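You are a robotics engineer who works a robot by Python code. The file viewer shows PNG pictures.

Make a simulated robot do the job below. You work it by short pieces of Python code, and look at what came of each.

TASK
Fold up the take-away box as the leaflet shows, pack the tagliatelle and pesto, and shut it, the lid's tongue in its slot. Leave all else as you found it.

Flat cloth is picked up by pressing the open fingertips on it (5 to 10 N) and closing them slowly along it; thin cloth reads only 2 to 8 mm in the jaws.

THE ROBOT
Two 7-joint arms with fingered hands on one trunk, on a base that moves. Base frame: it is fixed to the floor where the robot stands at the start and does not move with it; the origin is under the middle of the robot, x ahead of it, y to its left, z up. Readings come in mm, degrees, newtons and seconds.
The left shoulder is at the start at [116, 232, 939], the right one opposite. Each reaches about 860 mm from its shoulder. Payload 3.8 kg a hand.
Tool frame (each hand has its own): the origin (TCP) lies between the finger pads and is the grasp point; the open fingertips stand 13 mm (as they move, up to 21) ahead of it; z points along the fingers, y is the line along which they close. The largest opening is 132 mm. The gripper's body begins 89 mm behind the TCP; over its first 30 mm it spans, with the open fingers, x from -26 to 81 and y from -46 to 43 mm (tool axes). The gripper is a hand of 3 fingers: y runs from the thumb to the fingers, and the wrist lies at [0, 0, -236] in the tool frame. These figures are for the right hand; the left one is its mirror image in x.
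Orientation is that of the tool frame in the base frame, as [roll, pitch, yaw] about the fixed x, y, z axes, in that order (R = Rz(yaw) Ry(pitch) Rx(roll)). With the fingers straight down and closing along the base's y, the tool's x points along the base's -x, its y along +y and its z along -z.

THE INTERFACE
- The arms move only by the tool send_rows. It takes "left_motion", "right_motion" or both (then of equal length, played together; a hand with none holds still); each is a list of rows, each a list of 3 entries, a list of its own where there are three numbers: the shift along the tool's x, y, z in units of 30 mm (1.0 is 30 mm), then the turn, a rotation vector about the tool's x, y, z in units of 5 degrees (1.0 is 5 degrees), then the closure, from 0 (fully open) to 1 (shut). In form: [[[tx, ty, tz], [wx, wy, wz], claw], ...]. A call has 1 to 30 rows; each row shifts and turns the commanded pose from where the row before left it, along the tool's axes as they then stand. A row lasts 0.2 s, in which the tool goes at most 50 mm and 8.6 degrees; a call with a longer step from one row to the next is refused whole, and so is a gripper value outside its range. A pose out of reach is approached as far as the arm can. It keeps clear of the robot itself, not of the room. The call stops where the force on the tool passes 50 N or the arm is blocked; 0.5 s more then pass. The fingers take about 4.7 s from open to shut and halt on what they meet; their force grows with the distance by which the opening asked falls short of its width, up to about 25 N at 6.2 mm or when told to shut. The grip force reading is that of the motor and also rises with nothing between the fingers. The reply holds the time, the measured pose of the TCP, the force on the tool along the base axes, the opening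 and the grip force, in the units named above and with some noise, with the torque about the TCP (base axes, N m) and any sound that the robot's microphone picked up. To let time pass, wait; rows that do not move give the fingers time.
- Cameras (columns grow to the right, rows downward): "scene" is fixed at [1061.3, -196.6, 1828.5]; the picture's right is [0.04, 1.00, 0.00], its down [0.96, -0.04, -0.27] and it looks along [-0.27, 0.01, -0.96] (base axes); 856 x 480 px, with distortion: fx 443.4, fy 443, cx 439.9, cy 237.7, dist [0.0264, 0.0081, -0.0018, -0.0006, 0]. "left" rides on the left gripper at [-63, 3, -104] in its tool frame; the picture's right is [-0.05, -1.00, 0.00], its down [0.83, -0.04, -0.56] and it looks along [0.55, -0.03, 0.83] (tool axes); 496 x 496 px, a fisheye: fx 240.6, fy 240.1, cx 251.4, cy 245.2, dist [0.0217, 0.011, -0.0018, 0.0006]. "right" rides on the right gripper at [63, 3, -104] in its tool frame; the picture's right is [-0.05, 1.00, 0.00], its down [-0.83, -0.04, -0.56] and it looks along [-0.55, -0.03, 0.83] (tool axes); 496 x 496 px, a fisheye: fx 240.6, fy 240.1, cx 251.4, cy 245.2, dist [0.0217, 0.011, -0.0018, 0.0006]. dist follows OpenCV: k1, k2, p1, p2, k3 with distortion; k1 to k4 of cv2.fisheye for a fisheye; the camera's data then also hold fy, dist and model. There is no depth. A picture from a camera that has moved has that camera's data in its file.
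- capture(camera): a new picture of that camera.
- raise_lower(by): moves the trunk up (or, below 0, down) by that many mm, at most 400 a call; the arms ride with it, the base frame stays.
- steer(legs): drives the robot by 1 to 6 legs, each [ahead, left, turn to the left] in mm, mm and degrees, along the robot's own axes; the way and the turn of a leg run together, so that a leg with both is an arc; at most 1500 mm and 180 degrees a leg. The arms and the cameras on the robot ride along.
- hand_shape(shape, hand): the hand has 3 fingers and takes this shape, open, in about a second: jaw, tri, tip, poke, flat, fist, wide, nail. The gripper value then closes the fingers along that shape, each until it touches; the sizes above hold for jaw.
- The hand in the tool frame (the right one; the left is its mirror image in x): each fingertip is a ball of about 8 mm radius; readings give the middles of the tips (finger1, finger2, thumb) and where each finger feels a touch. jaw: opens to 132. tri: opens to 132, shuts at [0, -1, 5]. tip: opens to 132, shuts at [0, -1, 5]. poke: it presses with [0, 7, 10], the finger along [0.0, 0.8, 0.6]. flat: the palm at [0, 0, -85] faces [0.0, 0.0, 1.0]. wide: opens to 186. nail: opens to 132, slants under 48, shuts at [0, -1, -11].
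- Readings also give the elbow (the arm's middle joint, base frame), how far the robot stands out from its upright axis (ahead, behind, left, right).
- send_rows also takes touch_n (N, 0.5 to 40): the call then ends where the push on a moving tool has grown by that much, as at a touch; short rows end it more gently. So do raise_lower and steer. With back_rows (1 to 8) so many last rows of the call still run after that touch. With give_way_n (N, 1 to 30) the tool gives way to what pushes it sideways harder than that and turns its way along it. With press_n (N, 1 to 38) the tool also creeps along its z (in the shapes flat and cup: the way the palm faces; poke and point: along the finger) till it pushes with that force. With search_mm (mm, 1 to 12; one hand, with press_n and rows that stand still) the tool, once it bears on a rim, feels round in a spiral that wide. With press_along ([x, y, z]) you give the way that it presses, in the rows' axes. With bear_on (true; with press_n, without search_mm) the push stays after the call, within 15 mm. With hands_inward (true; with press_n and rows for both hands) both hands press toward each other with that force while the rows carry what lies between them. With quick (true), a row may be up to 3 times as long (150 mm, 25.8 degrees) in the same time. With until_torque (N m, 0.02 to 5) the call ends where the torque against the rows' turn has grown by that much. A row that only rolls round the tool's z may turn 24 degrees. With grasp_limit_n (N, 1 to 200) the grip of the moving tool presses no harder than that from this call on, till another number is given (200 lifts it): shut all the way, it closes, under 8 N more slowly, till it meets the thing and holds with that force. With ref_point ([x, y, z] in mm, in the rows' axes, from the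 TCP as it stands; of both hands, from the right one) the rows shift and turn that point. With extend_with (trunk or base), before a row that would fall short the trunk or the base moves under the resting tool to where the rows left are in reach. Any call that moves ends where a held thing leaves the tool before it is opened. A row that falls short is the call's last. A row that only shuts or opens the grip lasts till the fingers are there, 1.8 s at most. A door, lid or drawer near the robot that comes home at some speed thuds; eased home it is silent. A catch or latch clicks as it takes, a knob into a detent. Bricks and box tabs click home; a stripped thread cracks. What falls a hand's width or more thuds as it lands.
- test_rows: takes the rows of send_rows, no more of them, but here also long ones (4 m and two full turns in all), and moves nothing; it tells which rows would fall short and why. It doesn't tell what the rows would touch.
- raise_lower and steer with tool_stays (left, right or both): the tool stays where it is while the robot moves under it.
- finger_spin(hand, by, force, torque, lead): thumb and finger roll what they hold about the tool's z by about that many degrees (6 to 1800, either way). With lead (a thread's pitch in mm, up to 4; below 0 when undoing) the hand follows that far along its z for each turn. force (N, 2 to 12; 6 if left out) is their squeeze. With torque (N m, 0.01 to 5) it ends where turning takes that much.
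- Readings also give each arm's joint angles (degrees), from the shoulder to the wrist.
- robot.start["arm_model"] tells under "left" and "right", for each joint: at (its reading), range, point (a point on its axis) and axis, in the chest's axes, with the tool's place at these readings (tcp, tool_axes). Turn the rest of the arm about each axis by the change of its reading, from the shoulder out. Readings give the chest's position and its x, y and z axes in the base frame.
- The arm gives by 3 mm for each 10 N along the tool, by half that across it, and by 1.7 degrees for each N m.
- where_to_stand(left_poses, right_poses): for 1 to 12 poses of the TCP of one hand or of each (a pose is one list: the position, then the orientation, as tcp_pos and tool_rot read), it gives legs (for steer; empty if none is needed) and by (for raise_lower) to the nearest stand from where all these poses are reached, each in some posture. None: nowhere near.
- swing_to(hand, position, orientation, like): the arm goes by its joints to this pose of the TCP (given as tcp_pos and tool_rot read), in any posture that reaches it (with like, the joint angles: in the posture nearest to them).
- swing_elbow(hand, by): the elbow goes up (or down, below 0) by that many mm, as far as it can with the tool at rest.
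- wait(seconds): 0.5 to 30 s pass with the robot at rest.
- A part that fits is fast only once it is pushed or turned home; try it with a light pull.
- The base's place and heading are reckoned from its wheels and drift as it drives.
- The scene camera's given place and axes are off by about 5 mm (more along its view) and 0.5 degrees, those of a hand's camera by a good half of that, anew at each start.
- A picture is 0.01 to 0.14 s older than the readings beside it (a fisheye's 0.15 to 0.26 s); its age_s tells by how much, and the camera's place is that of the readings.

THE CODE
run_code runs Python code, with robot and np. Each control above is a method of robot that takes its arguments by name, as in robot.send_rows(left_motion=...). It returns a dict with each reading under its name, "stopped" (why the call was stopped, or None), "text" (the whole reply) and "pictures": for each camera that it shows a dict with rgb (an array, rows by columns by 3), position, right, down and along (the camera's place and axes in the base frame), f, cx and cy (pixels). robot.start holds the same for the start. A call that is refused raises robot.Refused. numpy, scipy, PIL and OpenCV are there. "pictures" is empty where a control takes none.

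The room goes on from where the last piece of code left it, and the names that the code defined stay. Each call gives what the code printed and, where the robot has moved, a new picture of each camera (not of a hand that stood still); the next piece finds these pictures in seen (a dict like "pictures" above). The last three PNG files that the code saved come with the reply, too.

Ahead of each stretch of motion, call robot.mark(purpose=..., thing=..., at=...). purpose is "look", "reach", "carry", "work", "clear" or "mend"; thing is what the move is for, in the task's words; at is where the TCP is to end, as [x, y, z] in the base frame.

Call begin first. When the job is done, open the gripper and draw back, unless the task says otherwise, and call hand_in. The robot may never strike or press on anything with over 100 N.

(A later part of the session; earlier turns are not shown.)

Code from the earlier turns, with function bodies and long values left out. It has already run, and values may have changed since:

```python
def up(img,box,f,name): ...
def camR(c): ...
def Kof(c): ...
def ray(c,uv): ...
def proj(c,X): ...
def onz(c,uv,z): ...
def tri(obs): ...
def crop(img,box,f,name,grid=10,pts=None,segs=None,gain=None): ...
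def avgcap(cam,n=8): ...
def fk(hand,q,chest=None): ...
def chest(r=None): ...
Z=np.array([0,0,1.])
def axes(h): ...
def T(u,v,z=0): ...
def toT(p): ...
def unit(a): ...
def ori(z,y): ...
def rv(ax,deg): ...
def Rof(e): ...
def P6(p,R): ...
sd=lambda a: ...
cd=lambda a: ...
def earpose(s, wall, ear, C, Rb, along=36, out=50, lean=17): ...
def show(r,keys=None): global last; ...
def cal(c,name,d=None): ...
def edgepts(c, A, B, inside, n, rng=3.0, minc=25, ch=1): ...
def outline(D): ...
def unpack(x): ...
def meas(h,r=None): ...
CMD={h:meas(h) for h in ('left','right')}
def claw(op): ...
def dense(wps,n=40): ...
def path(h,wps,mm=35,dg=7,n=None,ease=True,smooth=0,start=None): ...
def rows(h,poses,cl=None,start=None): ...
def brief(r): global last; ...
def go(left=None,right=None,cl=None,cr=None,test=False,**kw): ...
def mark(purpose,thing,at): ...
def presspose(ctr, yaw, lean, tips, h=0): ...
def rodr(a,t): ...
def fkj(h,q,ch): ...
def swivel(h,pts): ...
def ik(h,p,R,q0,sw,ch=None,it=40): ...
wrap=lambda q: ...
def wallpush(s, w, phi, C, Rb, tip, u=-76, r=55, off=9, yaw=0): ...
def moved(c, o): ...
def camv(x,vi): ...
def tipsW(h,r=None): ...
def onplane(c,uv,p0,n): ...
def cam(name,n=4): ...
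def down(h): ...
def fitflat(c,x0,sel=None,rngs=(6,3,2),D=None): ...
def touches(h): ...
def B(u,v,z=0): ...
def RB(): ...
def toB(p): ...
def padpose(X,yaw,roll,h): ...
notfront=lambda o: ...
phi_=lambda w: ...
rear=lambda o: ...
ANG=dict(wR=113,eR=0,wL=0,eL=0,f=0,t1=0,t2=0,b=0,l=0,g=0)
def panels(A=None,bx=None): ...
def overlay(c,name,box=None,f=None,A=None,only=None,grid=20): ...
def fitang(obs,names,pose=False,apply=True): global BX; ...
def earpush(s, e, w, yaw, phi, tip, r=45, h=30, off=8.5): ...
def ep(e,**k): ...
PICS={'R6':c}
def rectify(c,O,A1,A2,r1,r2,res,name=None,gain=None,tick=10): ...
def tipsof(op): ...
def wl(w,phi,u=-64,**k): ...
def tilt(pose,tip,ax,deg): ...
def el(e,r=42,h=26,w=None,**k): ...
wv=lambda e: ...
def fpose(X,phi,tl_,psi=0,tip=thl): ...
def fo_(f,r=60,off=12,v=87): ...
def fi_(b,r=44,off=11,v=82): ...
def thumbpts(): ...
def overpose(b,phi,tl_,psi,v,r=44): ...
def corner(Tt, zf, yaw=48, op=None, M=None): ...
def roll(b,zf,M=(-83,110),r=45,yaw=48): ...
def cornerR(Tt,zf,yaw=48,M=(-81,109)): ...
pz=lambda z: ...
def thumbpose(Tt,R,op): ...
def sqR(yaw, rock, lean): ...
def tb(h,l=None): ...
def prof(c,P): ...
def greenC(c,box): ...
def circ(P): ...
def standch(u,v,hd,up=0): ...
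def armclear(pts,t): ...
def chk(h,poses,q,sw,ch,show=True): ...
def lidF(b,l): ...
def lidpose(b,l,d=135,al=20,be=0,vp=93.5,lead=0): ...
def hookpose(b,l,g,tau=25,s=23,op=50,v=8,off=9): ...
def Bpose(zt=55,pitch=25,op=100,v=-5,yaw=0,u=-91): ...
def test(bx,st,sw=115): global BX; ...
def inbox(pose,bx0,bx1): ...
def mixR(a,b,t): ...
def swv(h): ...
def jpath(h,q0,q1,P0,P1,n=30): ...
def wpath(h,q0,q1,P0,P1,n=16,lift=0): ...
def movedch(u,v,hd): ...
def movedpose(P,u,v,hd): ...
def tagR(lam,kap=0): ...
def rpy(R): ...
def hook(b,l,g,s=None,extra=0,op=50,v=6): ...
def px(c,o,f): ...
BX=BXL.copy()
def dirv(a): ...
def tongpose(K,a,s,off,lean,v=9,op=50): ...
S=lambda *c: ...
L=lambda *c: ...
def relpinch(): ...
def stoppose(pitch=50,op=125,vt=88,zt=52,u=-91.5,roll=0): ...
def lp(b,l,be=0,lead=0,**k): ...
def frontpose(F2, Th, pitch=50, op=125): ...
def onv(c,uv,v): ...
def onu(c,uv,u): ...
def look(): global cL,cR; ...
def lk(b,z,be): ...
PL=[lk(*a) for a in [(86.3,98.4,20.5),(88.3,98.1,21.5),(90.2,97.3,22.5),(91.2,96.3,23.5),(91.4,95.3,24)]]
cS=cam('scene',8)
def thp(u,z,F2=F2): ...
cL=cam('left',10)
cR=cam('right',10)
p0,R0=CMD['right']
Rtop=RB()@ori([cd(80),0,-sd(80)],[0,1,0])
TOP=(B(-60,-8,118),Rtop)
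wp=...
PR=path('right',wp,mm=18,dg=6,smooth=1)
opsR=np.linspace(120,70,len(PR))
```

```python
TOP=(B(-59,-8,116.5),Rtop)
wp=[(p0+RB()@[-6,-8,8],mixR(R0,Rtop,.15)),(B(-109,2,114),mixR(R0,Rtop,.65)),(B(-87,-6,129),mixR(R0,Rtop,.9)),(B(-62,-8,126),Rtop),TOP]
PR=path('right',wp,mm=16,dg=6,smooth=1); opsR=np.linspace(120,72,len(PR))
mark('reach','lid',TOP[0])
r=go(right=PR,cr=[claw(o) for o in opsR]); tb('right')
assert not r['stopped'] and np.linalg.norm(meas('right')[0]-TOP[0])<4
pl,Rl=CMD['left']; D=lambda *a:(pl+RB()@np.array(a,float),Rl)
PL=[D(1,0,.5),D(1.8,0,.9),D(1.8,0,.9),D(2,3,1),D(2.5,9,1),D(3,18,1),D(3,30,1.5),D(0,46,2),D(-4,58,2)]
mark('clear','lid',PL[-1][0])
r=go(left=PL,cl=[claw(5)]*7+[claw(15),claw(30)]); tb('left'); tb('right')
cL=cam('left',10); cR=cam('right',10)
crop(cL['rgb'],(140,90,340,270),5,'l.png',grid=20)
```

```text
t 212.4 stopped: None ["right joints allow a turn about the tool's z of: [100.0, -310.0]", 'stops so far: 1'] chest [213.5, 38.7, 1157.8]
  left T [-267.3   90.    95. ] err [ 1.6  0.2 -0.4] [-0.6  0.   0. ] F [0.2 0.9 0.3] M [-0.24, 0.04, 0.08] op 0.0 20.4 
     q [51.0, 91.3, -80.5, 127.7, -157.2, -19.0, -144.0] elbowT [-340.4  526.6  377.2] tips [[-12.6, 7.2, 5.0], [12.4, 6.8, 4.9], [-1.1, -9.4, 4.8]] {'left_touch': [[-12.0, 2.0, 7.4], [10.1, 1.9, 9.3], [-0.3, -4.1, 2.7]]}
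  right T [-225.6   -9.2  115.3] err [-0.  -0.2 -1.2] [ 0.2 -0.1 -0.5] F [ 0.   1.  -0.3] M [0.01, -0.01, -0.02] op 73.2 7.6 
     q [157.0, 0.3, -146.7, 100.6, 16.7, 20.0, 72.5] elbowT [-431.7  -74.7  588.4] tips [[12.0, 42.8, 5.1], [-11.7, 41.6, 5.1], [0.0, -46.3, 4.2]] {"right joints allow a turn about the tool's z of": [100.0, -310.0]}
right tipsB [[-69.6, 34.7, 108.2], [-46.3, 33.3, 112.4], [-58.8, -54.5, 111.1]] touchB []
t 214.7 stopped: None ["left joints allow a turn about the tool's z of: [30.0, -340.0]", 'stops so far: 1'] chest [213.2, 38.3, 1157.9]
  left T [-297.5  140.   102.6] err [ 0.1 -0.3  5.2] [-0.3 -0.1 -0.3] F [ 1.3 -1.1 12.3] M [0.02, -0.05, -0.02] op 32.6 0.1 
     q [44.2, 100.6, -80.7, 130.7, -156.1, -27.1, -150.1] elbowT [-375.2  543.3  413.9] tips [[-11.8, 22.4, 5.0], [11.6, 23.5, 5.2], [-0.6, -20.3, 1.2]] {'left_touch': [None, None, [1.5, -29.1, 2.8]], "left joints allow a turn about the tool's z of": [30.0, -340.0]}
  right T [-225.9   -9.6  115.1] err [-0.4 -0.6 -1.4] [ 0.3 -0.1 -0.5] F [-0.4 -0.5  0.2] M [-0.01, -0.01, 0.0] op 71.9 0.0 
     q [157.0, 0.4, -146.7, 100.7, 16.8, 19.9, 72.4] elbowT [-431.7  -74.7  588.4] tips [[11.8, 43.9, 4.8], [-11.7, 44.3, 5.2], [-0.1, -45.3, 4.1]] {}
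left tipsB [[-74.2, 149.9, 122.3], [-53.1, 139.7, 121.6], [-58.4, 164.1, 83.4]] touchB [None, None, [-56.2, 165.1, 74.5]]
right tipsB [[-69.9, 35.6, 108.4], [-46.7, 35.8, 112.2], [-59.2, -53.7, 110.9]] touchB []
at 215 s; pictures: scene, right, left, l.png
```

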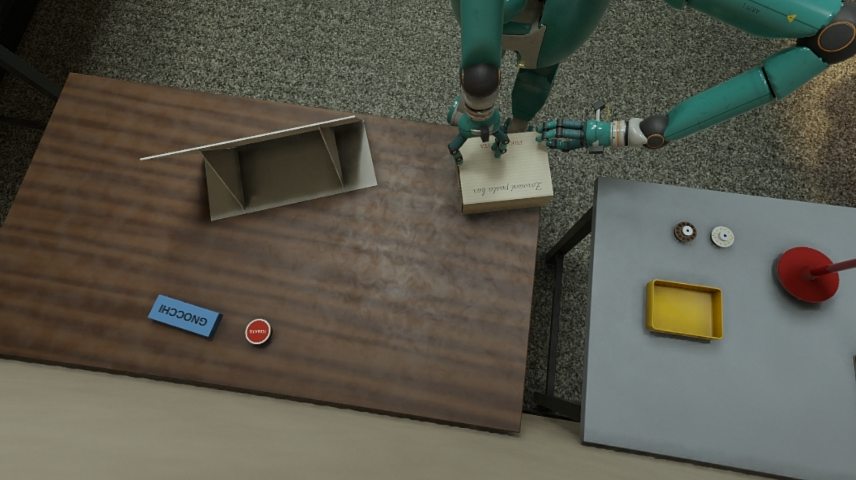

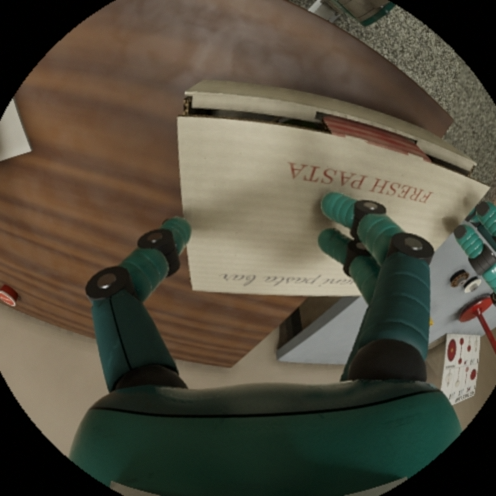

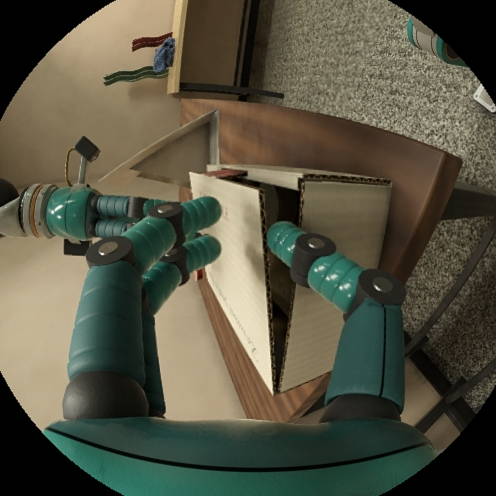

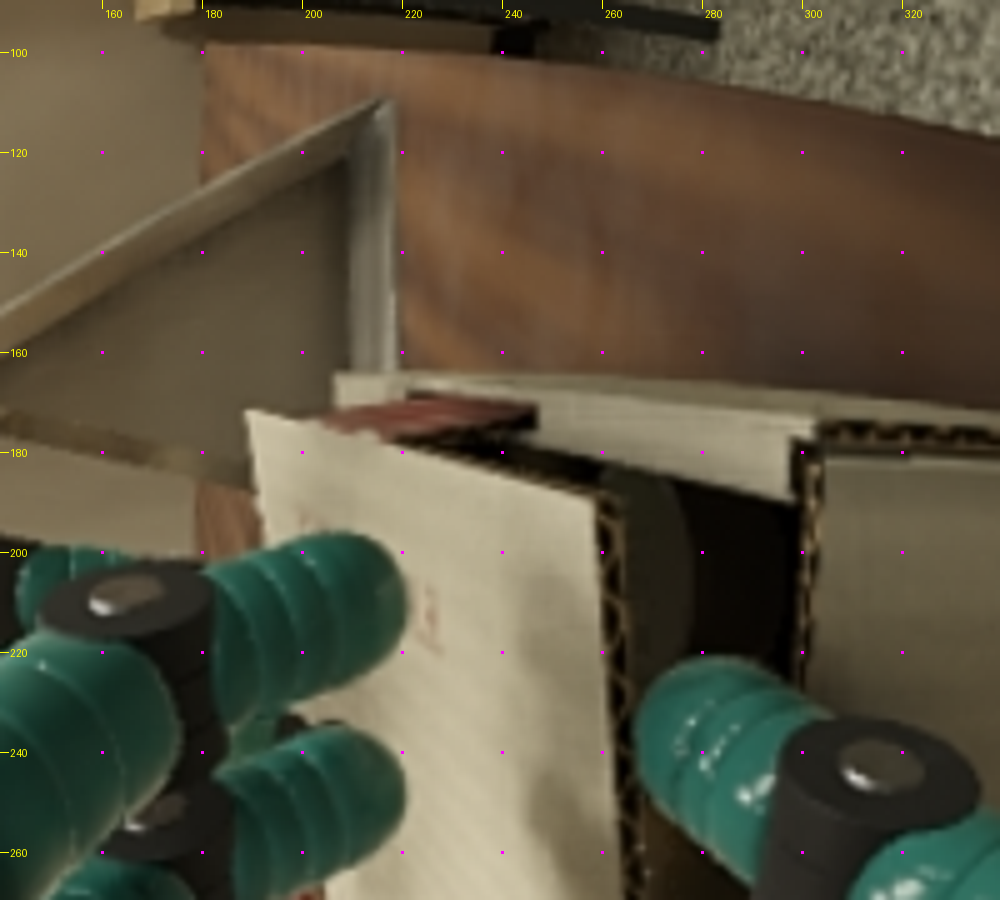

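```python
cS=cam('scene',8); PICS['S22']=cS; PICS['L22']=cL; PICS['R22']=cR
BXold=BX.copy()
ANG.update(b=86,l=88,g=88); BX=np.array([-222,55,10.])
L=lambda *c:px(c,(140,90),5)
obs=[(cL,'f',1,L(337,378)),(cL,'f',2,L(815,430)),(cL,'l',1,L(250,410)),(cL,'l',2,L(610,495)),(cL,'l',3,np.array([276,393.])),(cL,'f',3,np.array([391,182.])),
     (cS,'l',0,np.array([462.5,204.5])),(cS,'l',3,np.array([553.5,195.])),(cR,'l',1,np.array([178,116.])),(cR,'l',0,np.array([192,290.]))]
fitang(obs,['b','l'],pose=True); tb('left'); tb('right'); print('corners',toT(B(80,109)),toT(B(-82,109)),toT(B(-82,-109)))
pl,Rl=CMD['left']; D=lambda *a:(pl+RB()@np.array(a,float),Rl)
PL=[D(0,0,3.5),D(0,0,7),D(0,0,7),D(0,0,7)]
mark('mend','take-away box',D(0,16,8)[0])
r=go(left=PL); tb('left')
```

```text
{'b': 86.4, 'l': 87.2} [-223.3   56.1   14.7] res [ 1.3  0.3  4.3  0.3  1.3 -0.9  1.1 -0.8 -2.2  1.5  2.9  0.2  1.2 -0.3  0.5 -0.2 -4.4  1.4 -1.4 -2.1]
left tipsB [[-63.7, 89.8, 122.3], [-41.1, 83.8, 121.6], [-50.9, 106.7, 83.4]] touchB [None, None, [-49.0, 108.1, 74.5]]
right tipsB [[-37.7, -21.6, 108.4], [-15.0, -17.0, 112.2], [-10.0, -107.2, 110.9]] touchB []
corners [-173.5  181.8    0. ] [-330.2  140.8    0. ] [-275.1  -70.1    0. ]
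t 215.7 stopped: None ["left joints allow a turn about the tool's z of: [30.0, -340.0]", 'stops so far: 1'] chest [213.4, 38.3, 1157.8]
  left T [-297.2  140.5  107.8] err [0.4 0.1 3.4] [-0.4 -0.4 -0.3] F [ 4.4 -0.9 12.9] M [0.07, -0.12, 0.01] op 31.4 0.1 
     q [44.5, 101.5, -80.4, 131.4, -156.2, -27.1, -149.5] elbowT [-377.8  544.1  419.5] tips [[-12.1, 24.2, 5.5], [11.6, 23.5, 5.2], [0.2, -24.6, 3.5]] {'left_mean force': [3.18, -1.96, 12.21], 'left_touch': [None, None, [0.9, -33.2, 5.9]], "left joints allow a turn about the tool's z of": [30.0, -340.0]}
  right T [-225.9   -9.5  115.2] err [-0.4 -0.5 -1.3] [ 0.3 -0.1 -0.5] F [ 0.4 -0.2  0.5] M [-0.01, -0.01, 0.01] op 71.9 0.1 
     q [157.1, 0.3, -146.7, 100.7, 16.8, 20.0, 72.5] elbowT [-431.7  -74.7  588.4] tips [[11.8, 43.9, 4.8], [-11.7, 44.3, 5.2], [-0.1, -45.3, 4.1]] {'right_mean force': [0.02, -0.15, 0.22]}
left tipsB [[-63.9, 89.1, 128.9], [-40.8, 84.2, 126.9], [-50.0, 106.4, 83.7]] touchB [None, None, [-49.7, 107.3, 74.8]]
at 216 s; pictures: scene, left
```

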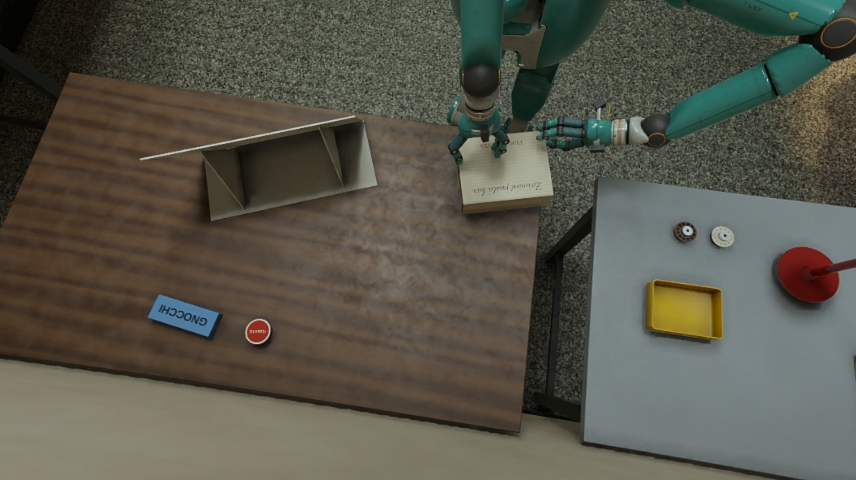

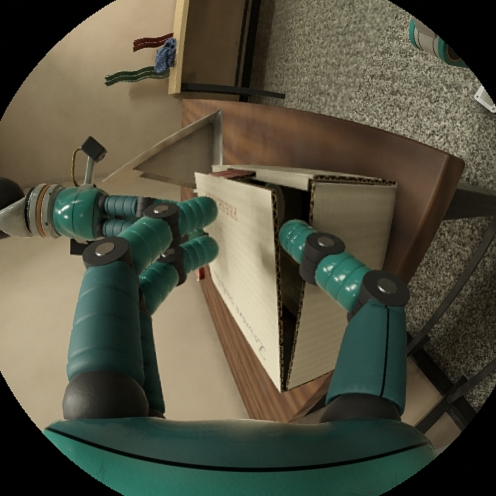

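```python
PL=[D(0.3,0,9),D(.5,0,11),D(.5,0,11),D(.5,0,11)]
r=go(left=PL); tb('left')
cL=cam('left',10); crop(cL['rgb'],(240,160,370,290),8,'l.png',grid=10)
```

```text
t 217.0 stopped: None ["left joints allow a turn about the tool's z of: [30.0, -340.0]", 'stops so far: 1'] chest [213.4, 38.3, 1157.7]
  left T [-296.9  141.3  110.1] err [0.3 0.8 1.7] [-0.5 -0.1 -0.3] F [ 1.1 -2.2  5.2] M [-0.04, -0.04, -0.02] op 31.3 0.1 
     q [44.6, 101.9, -80.3, 131.8, -156.2, -27.1, -149.2] elbowT [-377.8  545.4  419.6] tips [[-12.1, 24.2, 5.5], [11.6, 23.5, 5.2], [-0.1, -27.5, 5.7]] {'left_mean force': [1.66, -2.63, 6.98], 'left_touch': [None, None, [3.9, -35.0, 7.0]], "left joints allow a turn about the tool's z of": [30.0, -340.0]}
  right T [-225.7   -9.5  115.7] err [-0.2 -0.6 -0.8] [ 0.1 -0.3 -0.6] F [-0.3  0.   0.1] M [-0.02, 0.0, 0.06] op 71.9 0.0 
     q [157.2, 0.4, -146.7, 100.7, 16.8, 20.0, 72.5] elbowT [-434.9  -73.1  593.1] tips [[11.8, 43.9, 4.8], [-11.7, 44.3, 5.2], [-0.1, -45.3, 4.1]] {'right_mean force': [0.13, 0.35, 0.01]}
left tipsB [[-63.2, 89.8, 131.3], [-40.1, 84.9, 129.2], [-50.4, 106.2, 82.5]] touchB [None, None, [-46.6, 107.0, 74.8]]
at 217 s; pictures: scene, l.png
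```

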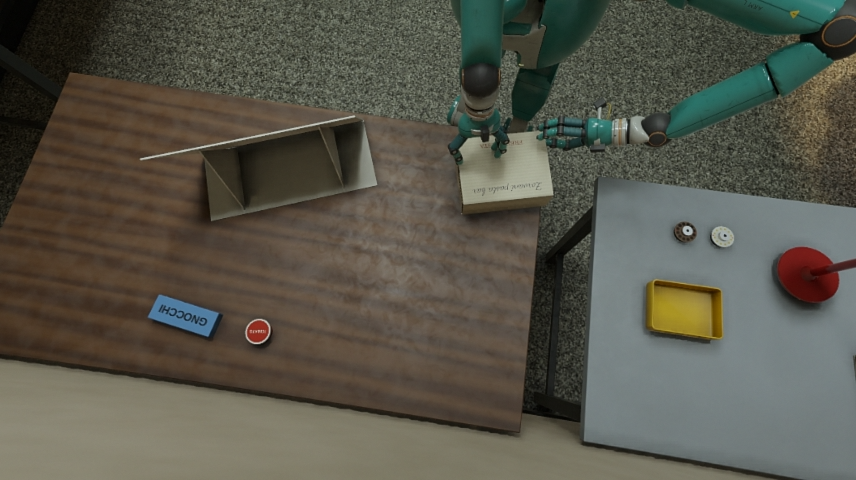

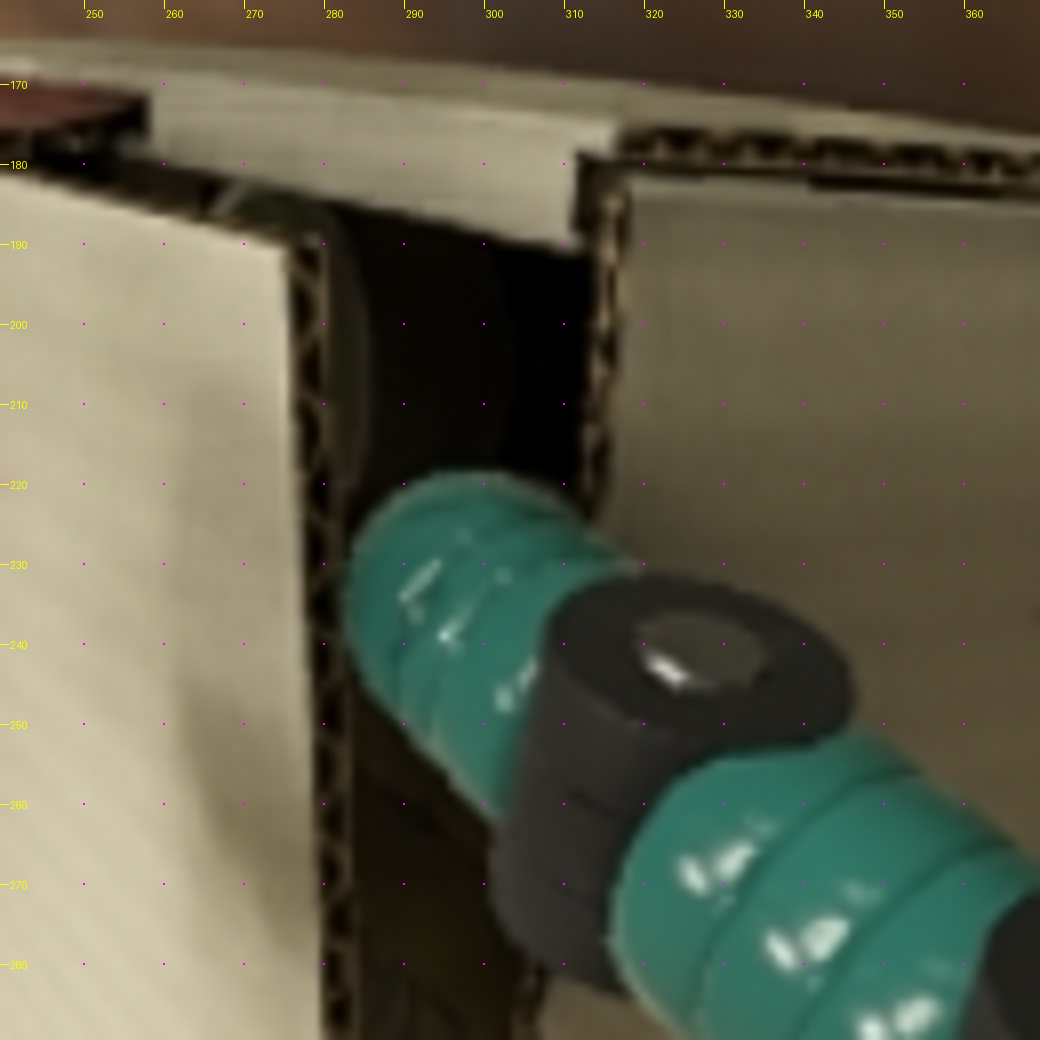

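```python
r=robot.wait(seconds=1.0); brief(r); tb('left')
```

```text
t 218.0 stopped: None ['stops so far: 1'] chest [213.5, 38.5, 1157.7]
  left T [-297.7  141.6  108.7] err [-0.6  1.1  0.3] [-0.2  0.  -0.1] F [ 1.3 -0.9  2.8] M [0.0, -0.01, 0.01] op 31.3 0.1 
     q [44.5, 101.9, -80.5, 131.7, -156.3, -27.0, -149.1] elbowT [-377.8  545.4  419.6] tips [[-12.1, 24.2, 5.5], [11.6, 23.5, 5.2], [0.0, -26.2, 3.7]] {'left_mean force': [0.26, -1.28, 3.64], 'left_touch': [None, None, [4.0, -34.3, 8.2]]}
  right T [-225.7   -9.4  115.8] err [-0.2 -0.4 -0.7] [ 0.1 -0.3 -0.6] F [ 0.6 -1.   0.2] M [0.0, 0.0, -0.01] op 71.9 0.1 
     q [157.2, 0.4, -146.7, 100.7, 16.8, 20.0, 72.5] elbowT [-434.9  -73.1  593.1] tips [[11.8, 43.9, 4.8], [-11.7, 44.3, 5.2], [-0.1, -45.3, 4.1]] {'right_mean force': [-0.3, -0.11, -0.04]}
left tipsB [[-63.9, 90.2, 129.9], [-40.8, 85.4, 127.7], [-50.6, 108.2, 83.1]] touchB [None, None, [-47.6, 106.3, 73.6]]
at 218 s; pictures: scene
```

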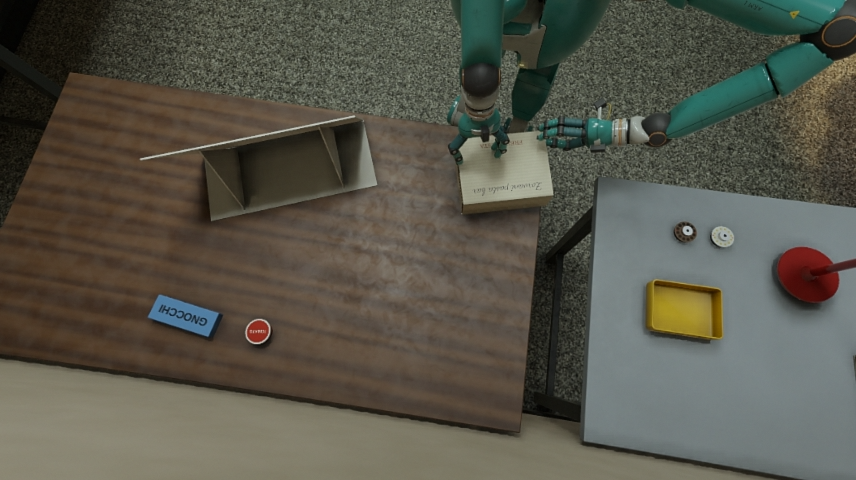

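```python
PL=[D(.5,0,12),D(.5,.5,12.3),D(.5,3,12.8),D(.5,8,13.5),D(.5,15,14),D(.5,19,14)]
Rtop=RB()@ori([cd(80),0,-sd(80)],[0,1,0]); TOP=(B(-56,-8,119),Rtop)
PR=path('right',[TOP],n=6)
t=robot.test_rows(right_motion=rows('right',PR+[(TOP[0]-Z*34,Rtop)]))['text']; print(t)
if 'every row' in t: r=go(left=PL,right=PR)
else: r=go(left=PL)
tb('left'); tb('right')
cL=cam('left',10); cR=cam('right',10); overlay(cL,'l.png',(170,120,420,420),4,only=['l','g','f','wL'],grid=0)
```

```text
every row is in reach
right fingertips at the last pose, as now bent (base frame): [[552.0, 4.0, 859.0], [575.0, 6.0, 863.0], [568.0, -84.0, 862.0]]
t 219.7 stopped: None ["left joints allow a turn about the tool's z of: [20.0, -330.0]", "right joints allow a turn about the tool's z of: [90.0, -340.0]", 'stops so far: 1'] chest [214.4, 38.3, 1158.7]
  left T [-302.3  159.2  111.9] err [-0.4  0.4  0.5] [-0.1  0.   0. ] F [ 0.2 -0.4 -0.8] M [-0.02, -0.01, 0.01] op 29.6 0.0 
     q [43.2, 105.1, -80.9, 131.8, -156.5, -30.4, -150.0] elbowT [-392.1  545.1  429.9] tips [[-12.1, 24.2, 5.5], [11.6, 23.5, 5.2], [0.3, -24.8, 4.5]] {"left joints allow a turn about the tool's z of": [20.0, -330.0]}
  right T [-276.6   33.2  119. ] err [-1.2 -0.9  0. ] [-0.1 -0.3 -0.5] F [-0.6  0.4  0.3] M [0.01, -0.02, -0.03] op 71.9 0.1 
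     q [167.1, -5.4, -140.4, 106.9, 21.1, 17.2, 89.1] elbowT [-474.   -24.6  601.9] tips [[11.8, 43.9, 4.8], [-11.7, 44.3, 5.2], [-0.1, -45.3, 4.1]] {"right joints allow a turn about the tool's z of": [90.0, -340.0]}
left tipsB [[-63.9, 108.4, 133.0], [-40.8, 103.6, 130.9], [-50.5, 125.2, 87.3]] touchB []
right tipsB [[-67.7, 35.4, 112.0], [-44.5, 35.6, 115.8], [-56.9, -53.9, 115.1]] touchB []
at 220 s; pictures: scene, right, left, l.png
```

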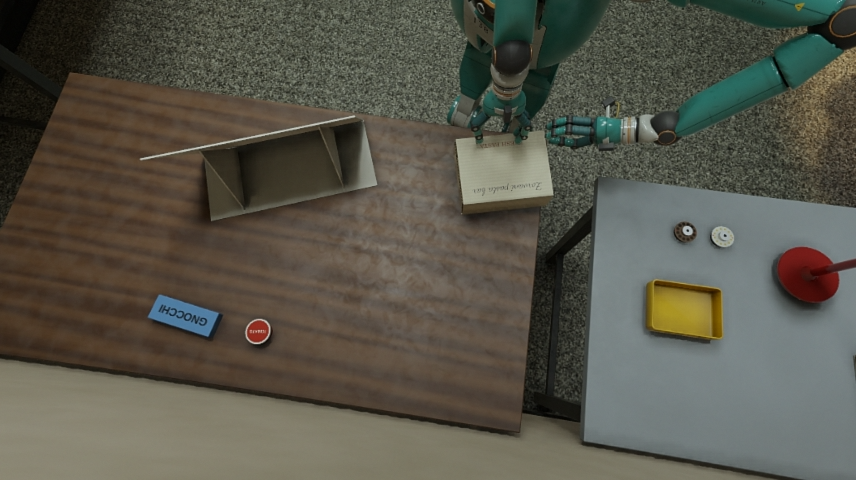

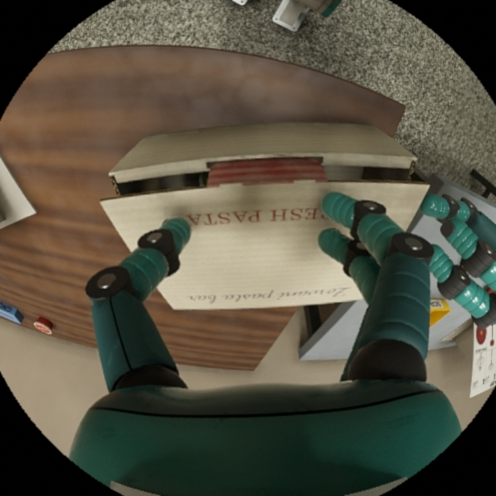

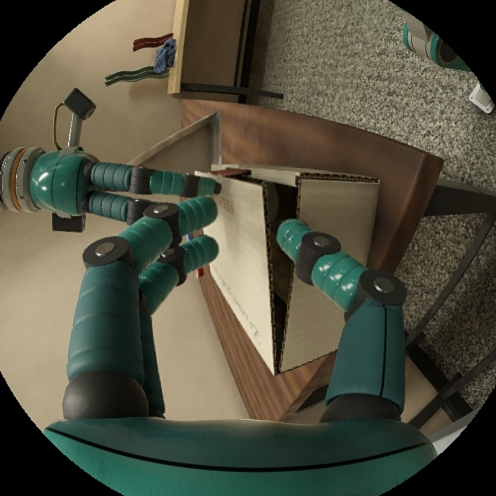

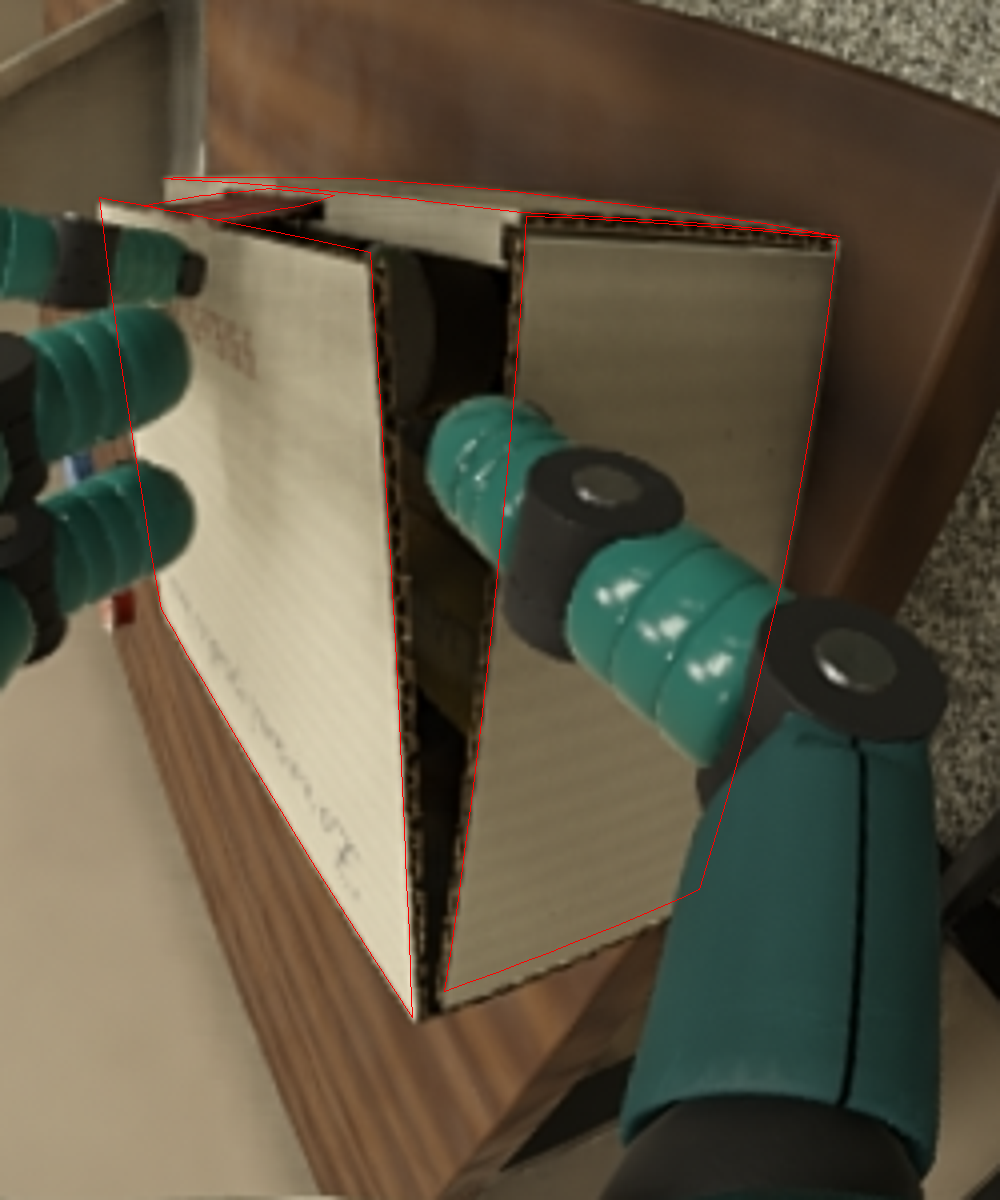

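```python
PR=[(TOP[0]-Z*d+RB()@[-d*.06,0,0],Rtop) for d in (4,8,12,16,19,22,24,26,28,30,32)]
mark('work','lid',TOP[0]-Z*24)
r=go(right=PR,touch_n=16); tb('right'); CMD['left']=meas('left') if r['stopped'] else CMD['left']
cL=cam('left',10); cR=cam('right',10); crop(cL['rgb'],(170,120,420,420),4,'l.png',grid=0); crop(cR['rgb'],(60,110,450,260),3.4,'r.png',grid=0)
```

```text
t 221.1 stopped: stopped in row 5 (right hand): the force on the tool changed by as much as was asked; the commanded pose now lies on the row's line, as far along as the tool got ["right joints allow a turn about the tool's z of: [100.0, -340.0]", 'stops so far: 1', "stopped in row 5 (right hand): the force on the tool changed by as much as was asked; the commanded pose now lies on the row's line, as far along as the tool got"] chest [214.3, 38.5, 1158.7]
  left T [-302.3  159.3  111.8] err [-0.4  0.5  0.4] [-0.1  0.   0. ] F [-0.1  0.1 -0.1] M [0.01, -0.01, 0.0] op 29.6 0.1 
     q [43.3, 105.1, -80.9, 131.8, -156.5, -30.4, -149.9] elbowT [-392.1  545.1  429.9] tips [[-12.1, 24.2, 5.5], [11.6, 23.5, 5.2], [0.3, -24.8, 4.5]] {}
  right T [-274.3   34.7  113. ] err [0. 0. 0.] [0. 0. 0.] F [-0.  -0.4  2.4] M [0.14, 0.04, 0.0] op 72.3 0.0 
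     q [165.8, -5.1, -140.3, 106.7, 21.2, 16.4, 88.7] elbowT [-467.2  -28.9  599.6] tips [[11.8, 43.9, 4.8], [-11.7, 44.3, 5.2], [-0.1, -45.3, 4.1]] {'right_touch': [[16.0, 46.1, 13.8], None, None], "right joints allow a turn about the tool's z of": [100.0, -340.0]}
right tipsB [[-65.0, 36.3, 106.8], [-41.8, 36.4, 110.6], [-54.3, -53.0, 108.4]] touchB [[-67.5, 38.7, 97.2], None, None]
at 221 s; pictures: scene, right, l.png, r.png
```

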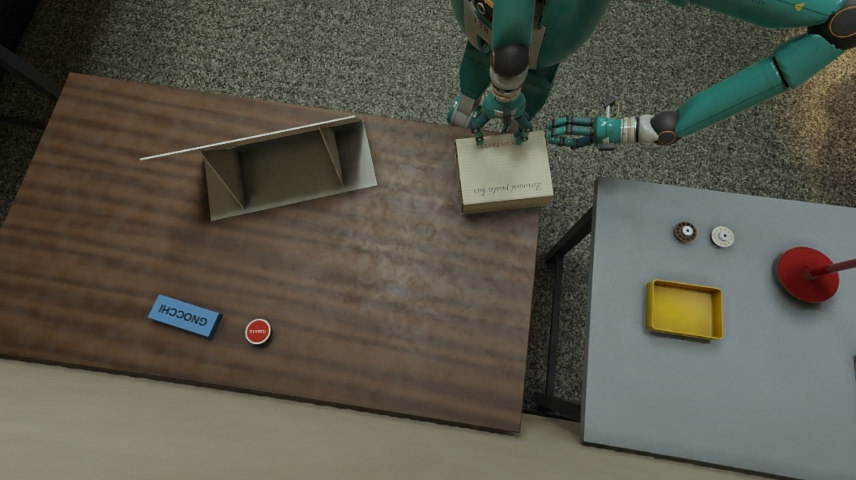

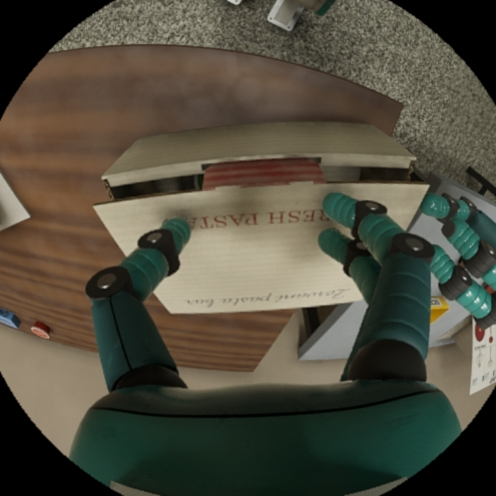

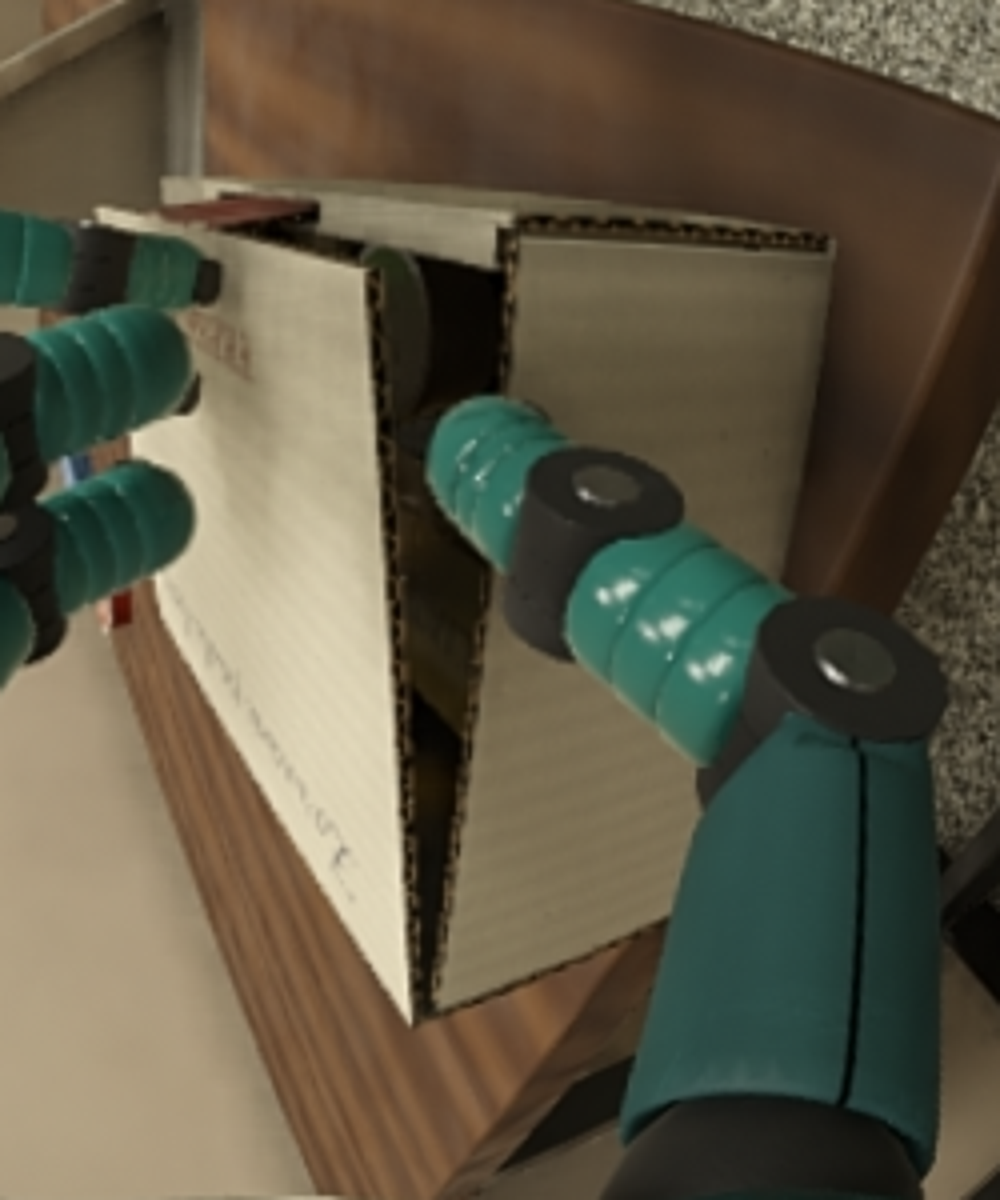

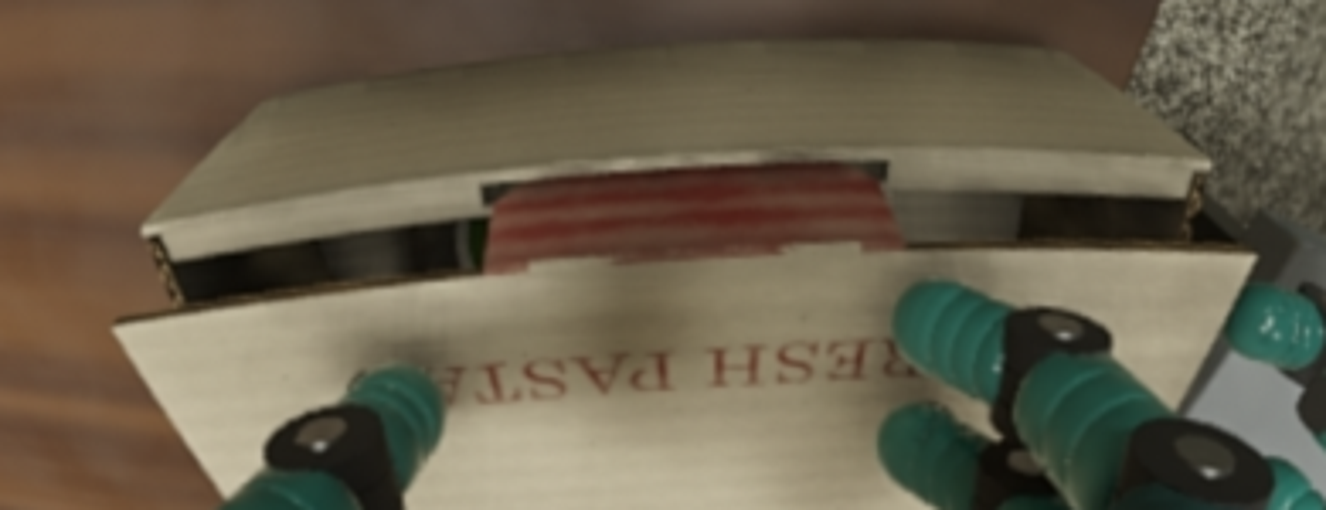

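```python
CMD['left']=meas('left'); pl,Rl=CMD['left']; D=lambda *a:(pl+RB()@np.array(a,float),Rl)
pts=[(4,1,-4),(12,0,-14),(20,-3,-27),(24,-7,-37),(25,-8,-42),(24.5,-8,-45),(23.5,-8,-47)]
ops=[42,52,52,52,52,52,52]
PL=[D(*a) for a in pts]
for (p,R),o in zip(PL,ops): print(toB(tipsof(o-1.5)@R.T+p).round(0).tolist())
t=robot.test_rows(left_motion=rows('left',PL+[D(15,-8,-52),D(10,-8,-64)]))['text']; print(t)
assert 'every row' in t
mark('mend','lid',D(13,-8,-58)[0])
r=go(left=PL+[PL[-1]]*2,cl=[claw(o) for o in ops+[52]*2]); tb('left'); tb('right')
```

```text
[[-36.0, 103.0, 131.0], [-60.0, 108.0, 133.0], [-47.0, 129.0, 79.0]]
[[-29.0, 100.0, 126.0], [-52.0, 105.0, 127.0], [-38.0, 129.0, 64.0]]
[[-21.0, 97.0, 113.0], [-44.0, 102.0, 114.0], [-30.0, 126.0, 51.0]]
[[-17.0, 93.0, 103.0], [-40.0, 98.0, 104.0], [-26.0, 122.0, 41.0]]
[[-16.0, 92.0, 98.0], [-39.0, 97.0, 99.0], [-25.0, 121.0, 36.0]]
[[-16.0, 92.0, 95.0], [-39.0, 97.0, 96.0], [-26.0, 121.0, 33.0]]
[[-17.0, 92.0, 93.0], [-40.0, 97.0, 94.0], [-27.0, 121.0, 31.0]]
every row is in reach
left fingertips at the last pose, as now bent (base frame): [[561.0, 70.0, 850.0], [585.0, 66.0, 848.0], [573.0, 87.0, 806.0]]
t 223.4 stopped: None ["left joints allow a turn about the tool's z of: [20.0, -340.0]", 'stops so far: 1'] chest [214.4, 38.4, 1158.7]
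  left T [-277.3  155.5   66.6] err [ 0.3 -2.1  1.8] [-0.2 -0.  -0.1] F [ 0.4 -0.1  3.6] M [-0.07, 0.02, 0.01] op 52.5 0.0 
     q [42.5, 96.1, -81.0, 122.1, -158.9, -31.3, -149.0] elbowT [-370.6  541.5  387.6] tips [[-12.0, 34.8, 5.0], [12.1, 35.1, 6.5], [0.1, -35.0, 4.2]] {'left_mean force': [0.74, 0.39, 3.54], 'left_touch': [[-11.8, 28.9, 8.7], [11.4, 28.7, 8.6], None], "left joints allow a turn about the tool's z of": [20.0, -340.0]}
  right T [-275.4   33.9  112.2] err [-1.2 -0.8 -0.8] [-1.1  0.   0.4] F [-0.8 -0.6  0.1] M [-0.02, -0.02, -0.01] op 71.7 0.0 
     q [166.2, -5.8, -140.5, 106.5, 21.0, 16.9, 88.8] elbowT [-468.5  -25.6  595.7] tips [[11.8, 42.5, 4.7], [-11.7, 44.3, 5.2], [-0.1, -45.3, 4.1]] {'right_mean force': [-0.33, 0.17, -0.13]}
left tipsB [[-40.7, 94.9, 97.8], [-17.6, 88.0, 95.8], [-27.2, 119.3, 32.6]] touchB [[-41.2, 93.8, 90.9], [-18.7, 88.7, 89.2], None]
right tipsB [[-66.7, 34.2, 105.3], [-43.5, 36.0, 108.9], [-55.4, -53.6, 108.4]] touchB []
at 223 s; pictures: scene, left
```

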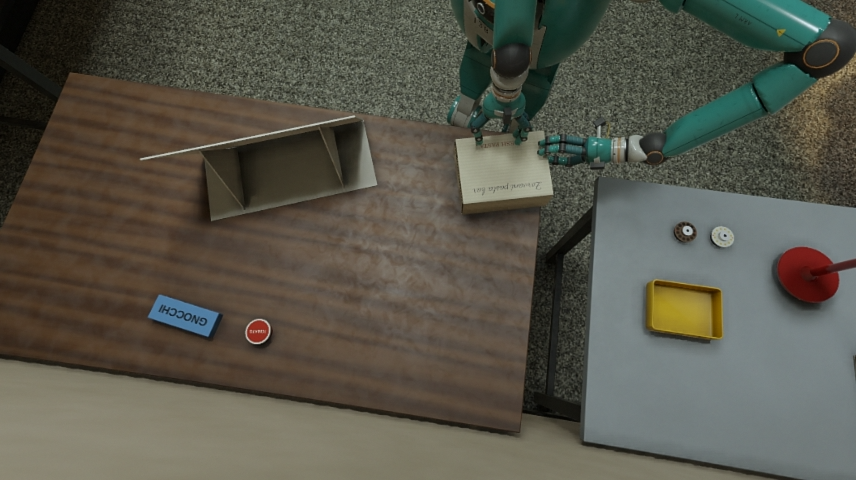

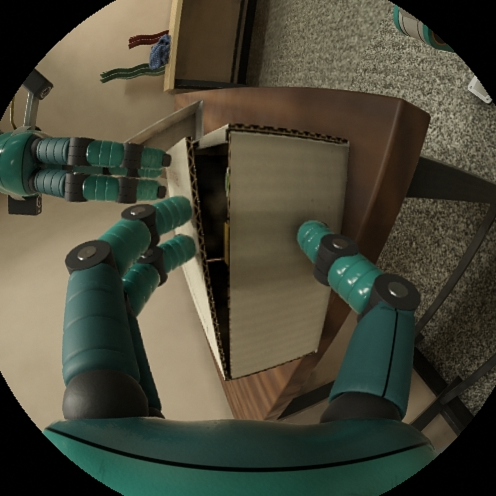

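```python
pts=[(22.5,-8,-49),(21.5,-8,-51.5),(20.7,-8,-54),(20.2,-8,-56.5),(20,-8,-58.5),(20,-8,-60)]
PL=[D(*a) for a in pts]
mark('work','lid',PL[-1][0])
r=go(left=PL+[PL[-1]]*2); tb('left'); tb('right')
cL=cam('left',10); cR=cam('right',10); crop(cL['rgb'],(140,100,390,400),4,'l.png',grid=0); crop(cR['rgb'],(60,110,450,260),3.4,'r.png',grid=0)
```

```text
t 225.5 stopped: None ["left joints allow a turn about the tool's z of: [20.0, -350.0]", 'stops so far: 1'] chest [214.3, 38.3, 1158.8]
  left T [-280.2  156.7   54.5] err [ 0.8 -0.   2.7] [-0.4 -0.1 -0.2] F [ 2.5 -0.   8.6] M [-0.13, 0.0, 0.03] op 52.5 0.0 
     q [40.9, 94.3, -80.8, 120.7, -158.4, -31.5, -151.0] elbowT [-364.6  541.4  378.4] tips [[-12.1, 34.1, 5.2], [12.0, 37.0, 5.3], [0.1, -35.0, 4.2]] {'left_mean force': [1.52, -0.28, 7.63], 'left_touch': [[-10.6, 29.1, 7.5], [12.4, 29.9, 7.1], None], "left joints allow a turn about the tool's z of": [20.0, -350.0]}
  right T [-275.8   33.7  112. ] err [-1.5 -1.  -1. ] [-1.1  0.   0.4] F [ 0.  -1.2 -0.4] M [-0.02, 0.02, -0.04] op 71.7 0.0 
     q [166.2, -5.8, -140.5, 106.5, 21.0, 16.9, 88.8] elbowT [-468.5  -25.6  595.7] tips [[11.8, 42.5, 4.7], [-11.7, 44.3, 5.2], [-0.1, -45.3, 4.1]] {'right_mean force': [-0.01, 0.21, 0.3]}
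left tipsB [[-43.4, 97.0, 85.0], [-20.0, 90.4, 86.0], [-29.7, 121.0, 20.5]] touchB [[-42.3, 96.5, 79.4], [-19.9, 91.3, 78.8], None]
right tipsB [[-67.1, 34.1, 105.1], [-43.9, 35.9, 108.7], [-55.8, -53.7, 108.2]] touchB []
at 225 s; pictures: scene, left, l.png, r.png
```

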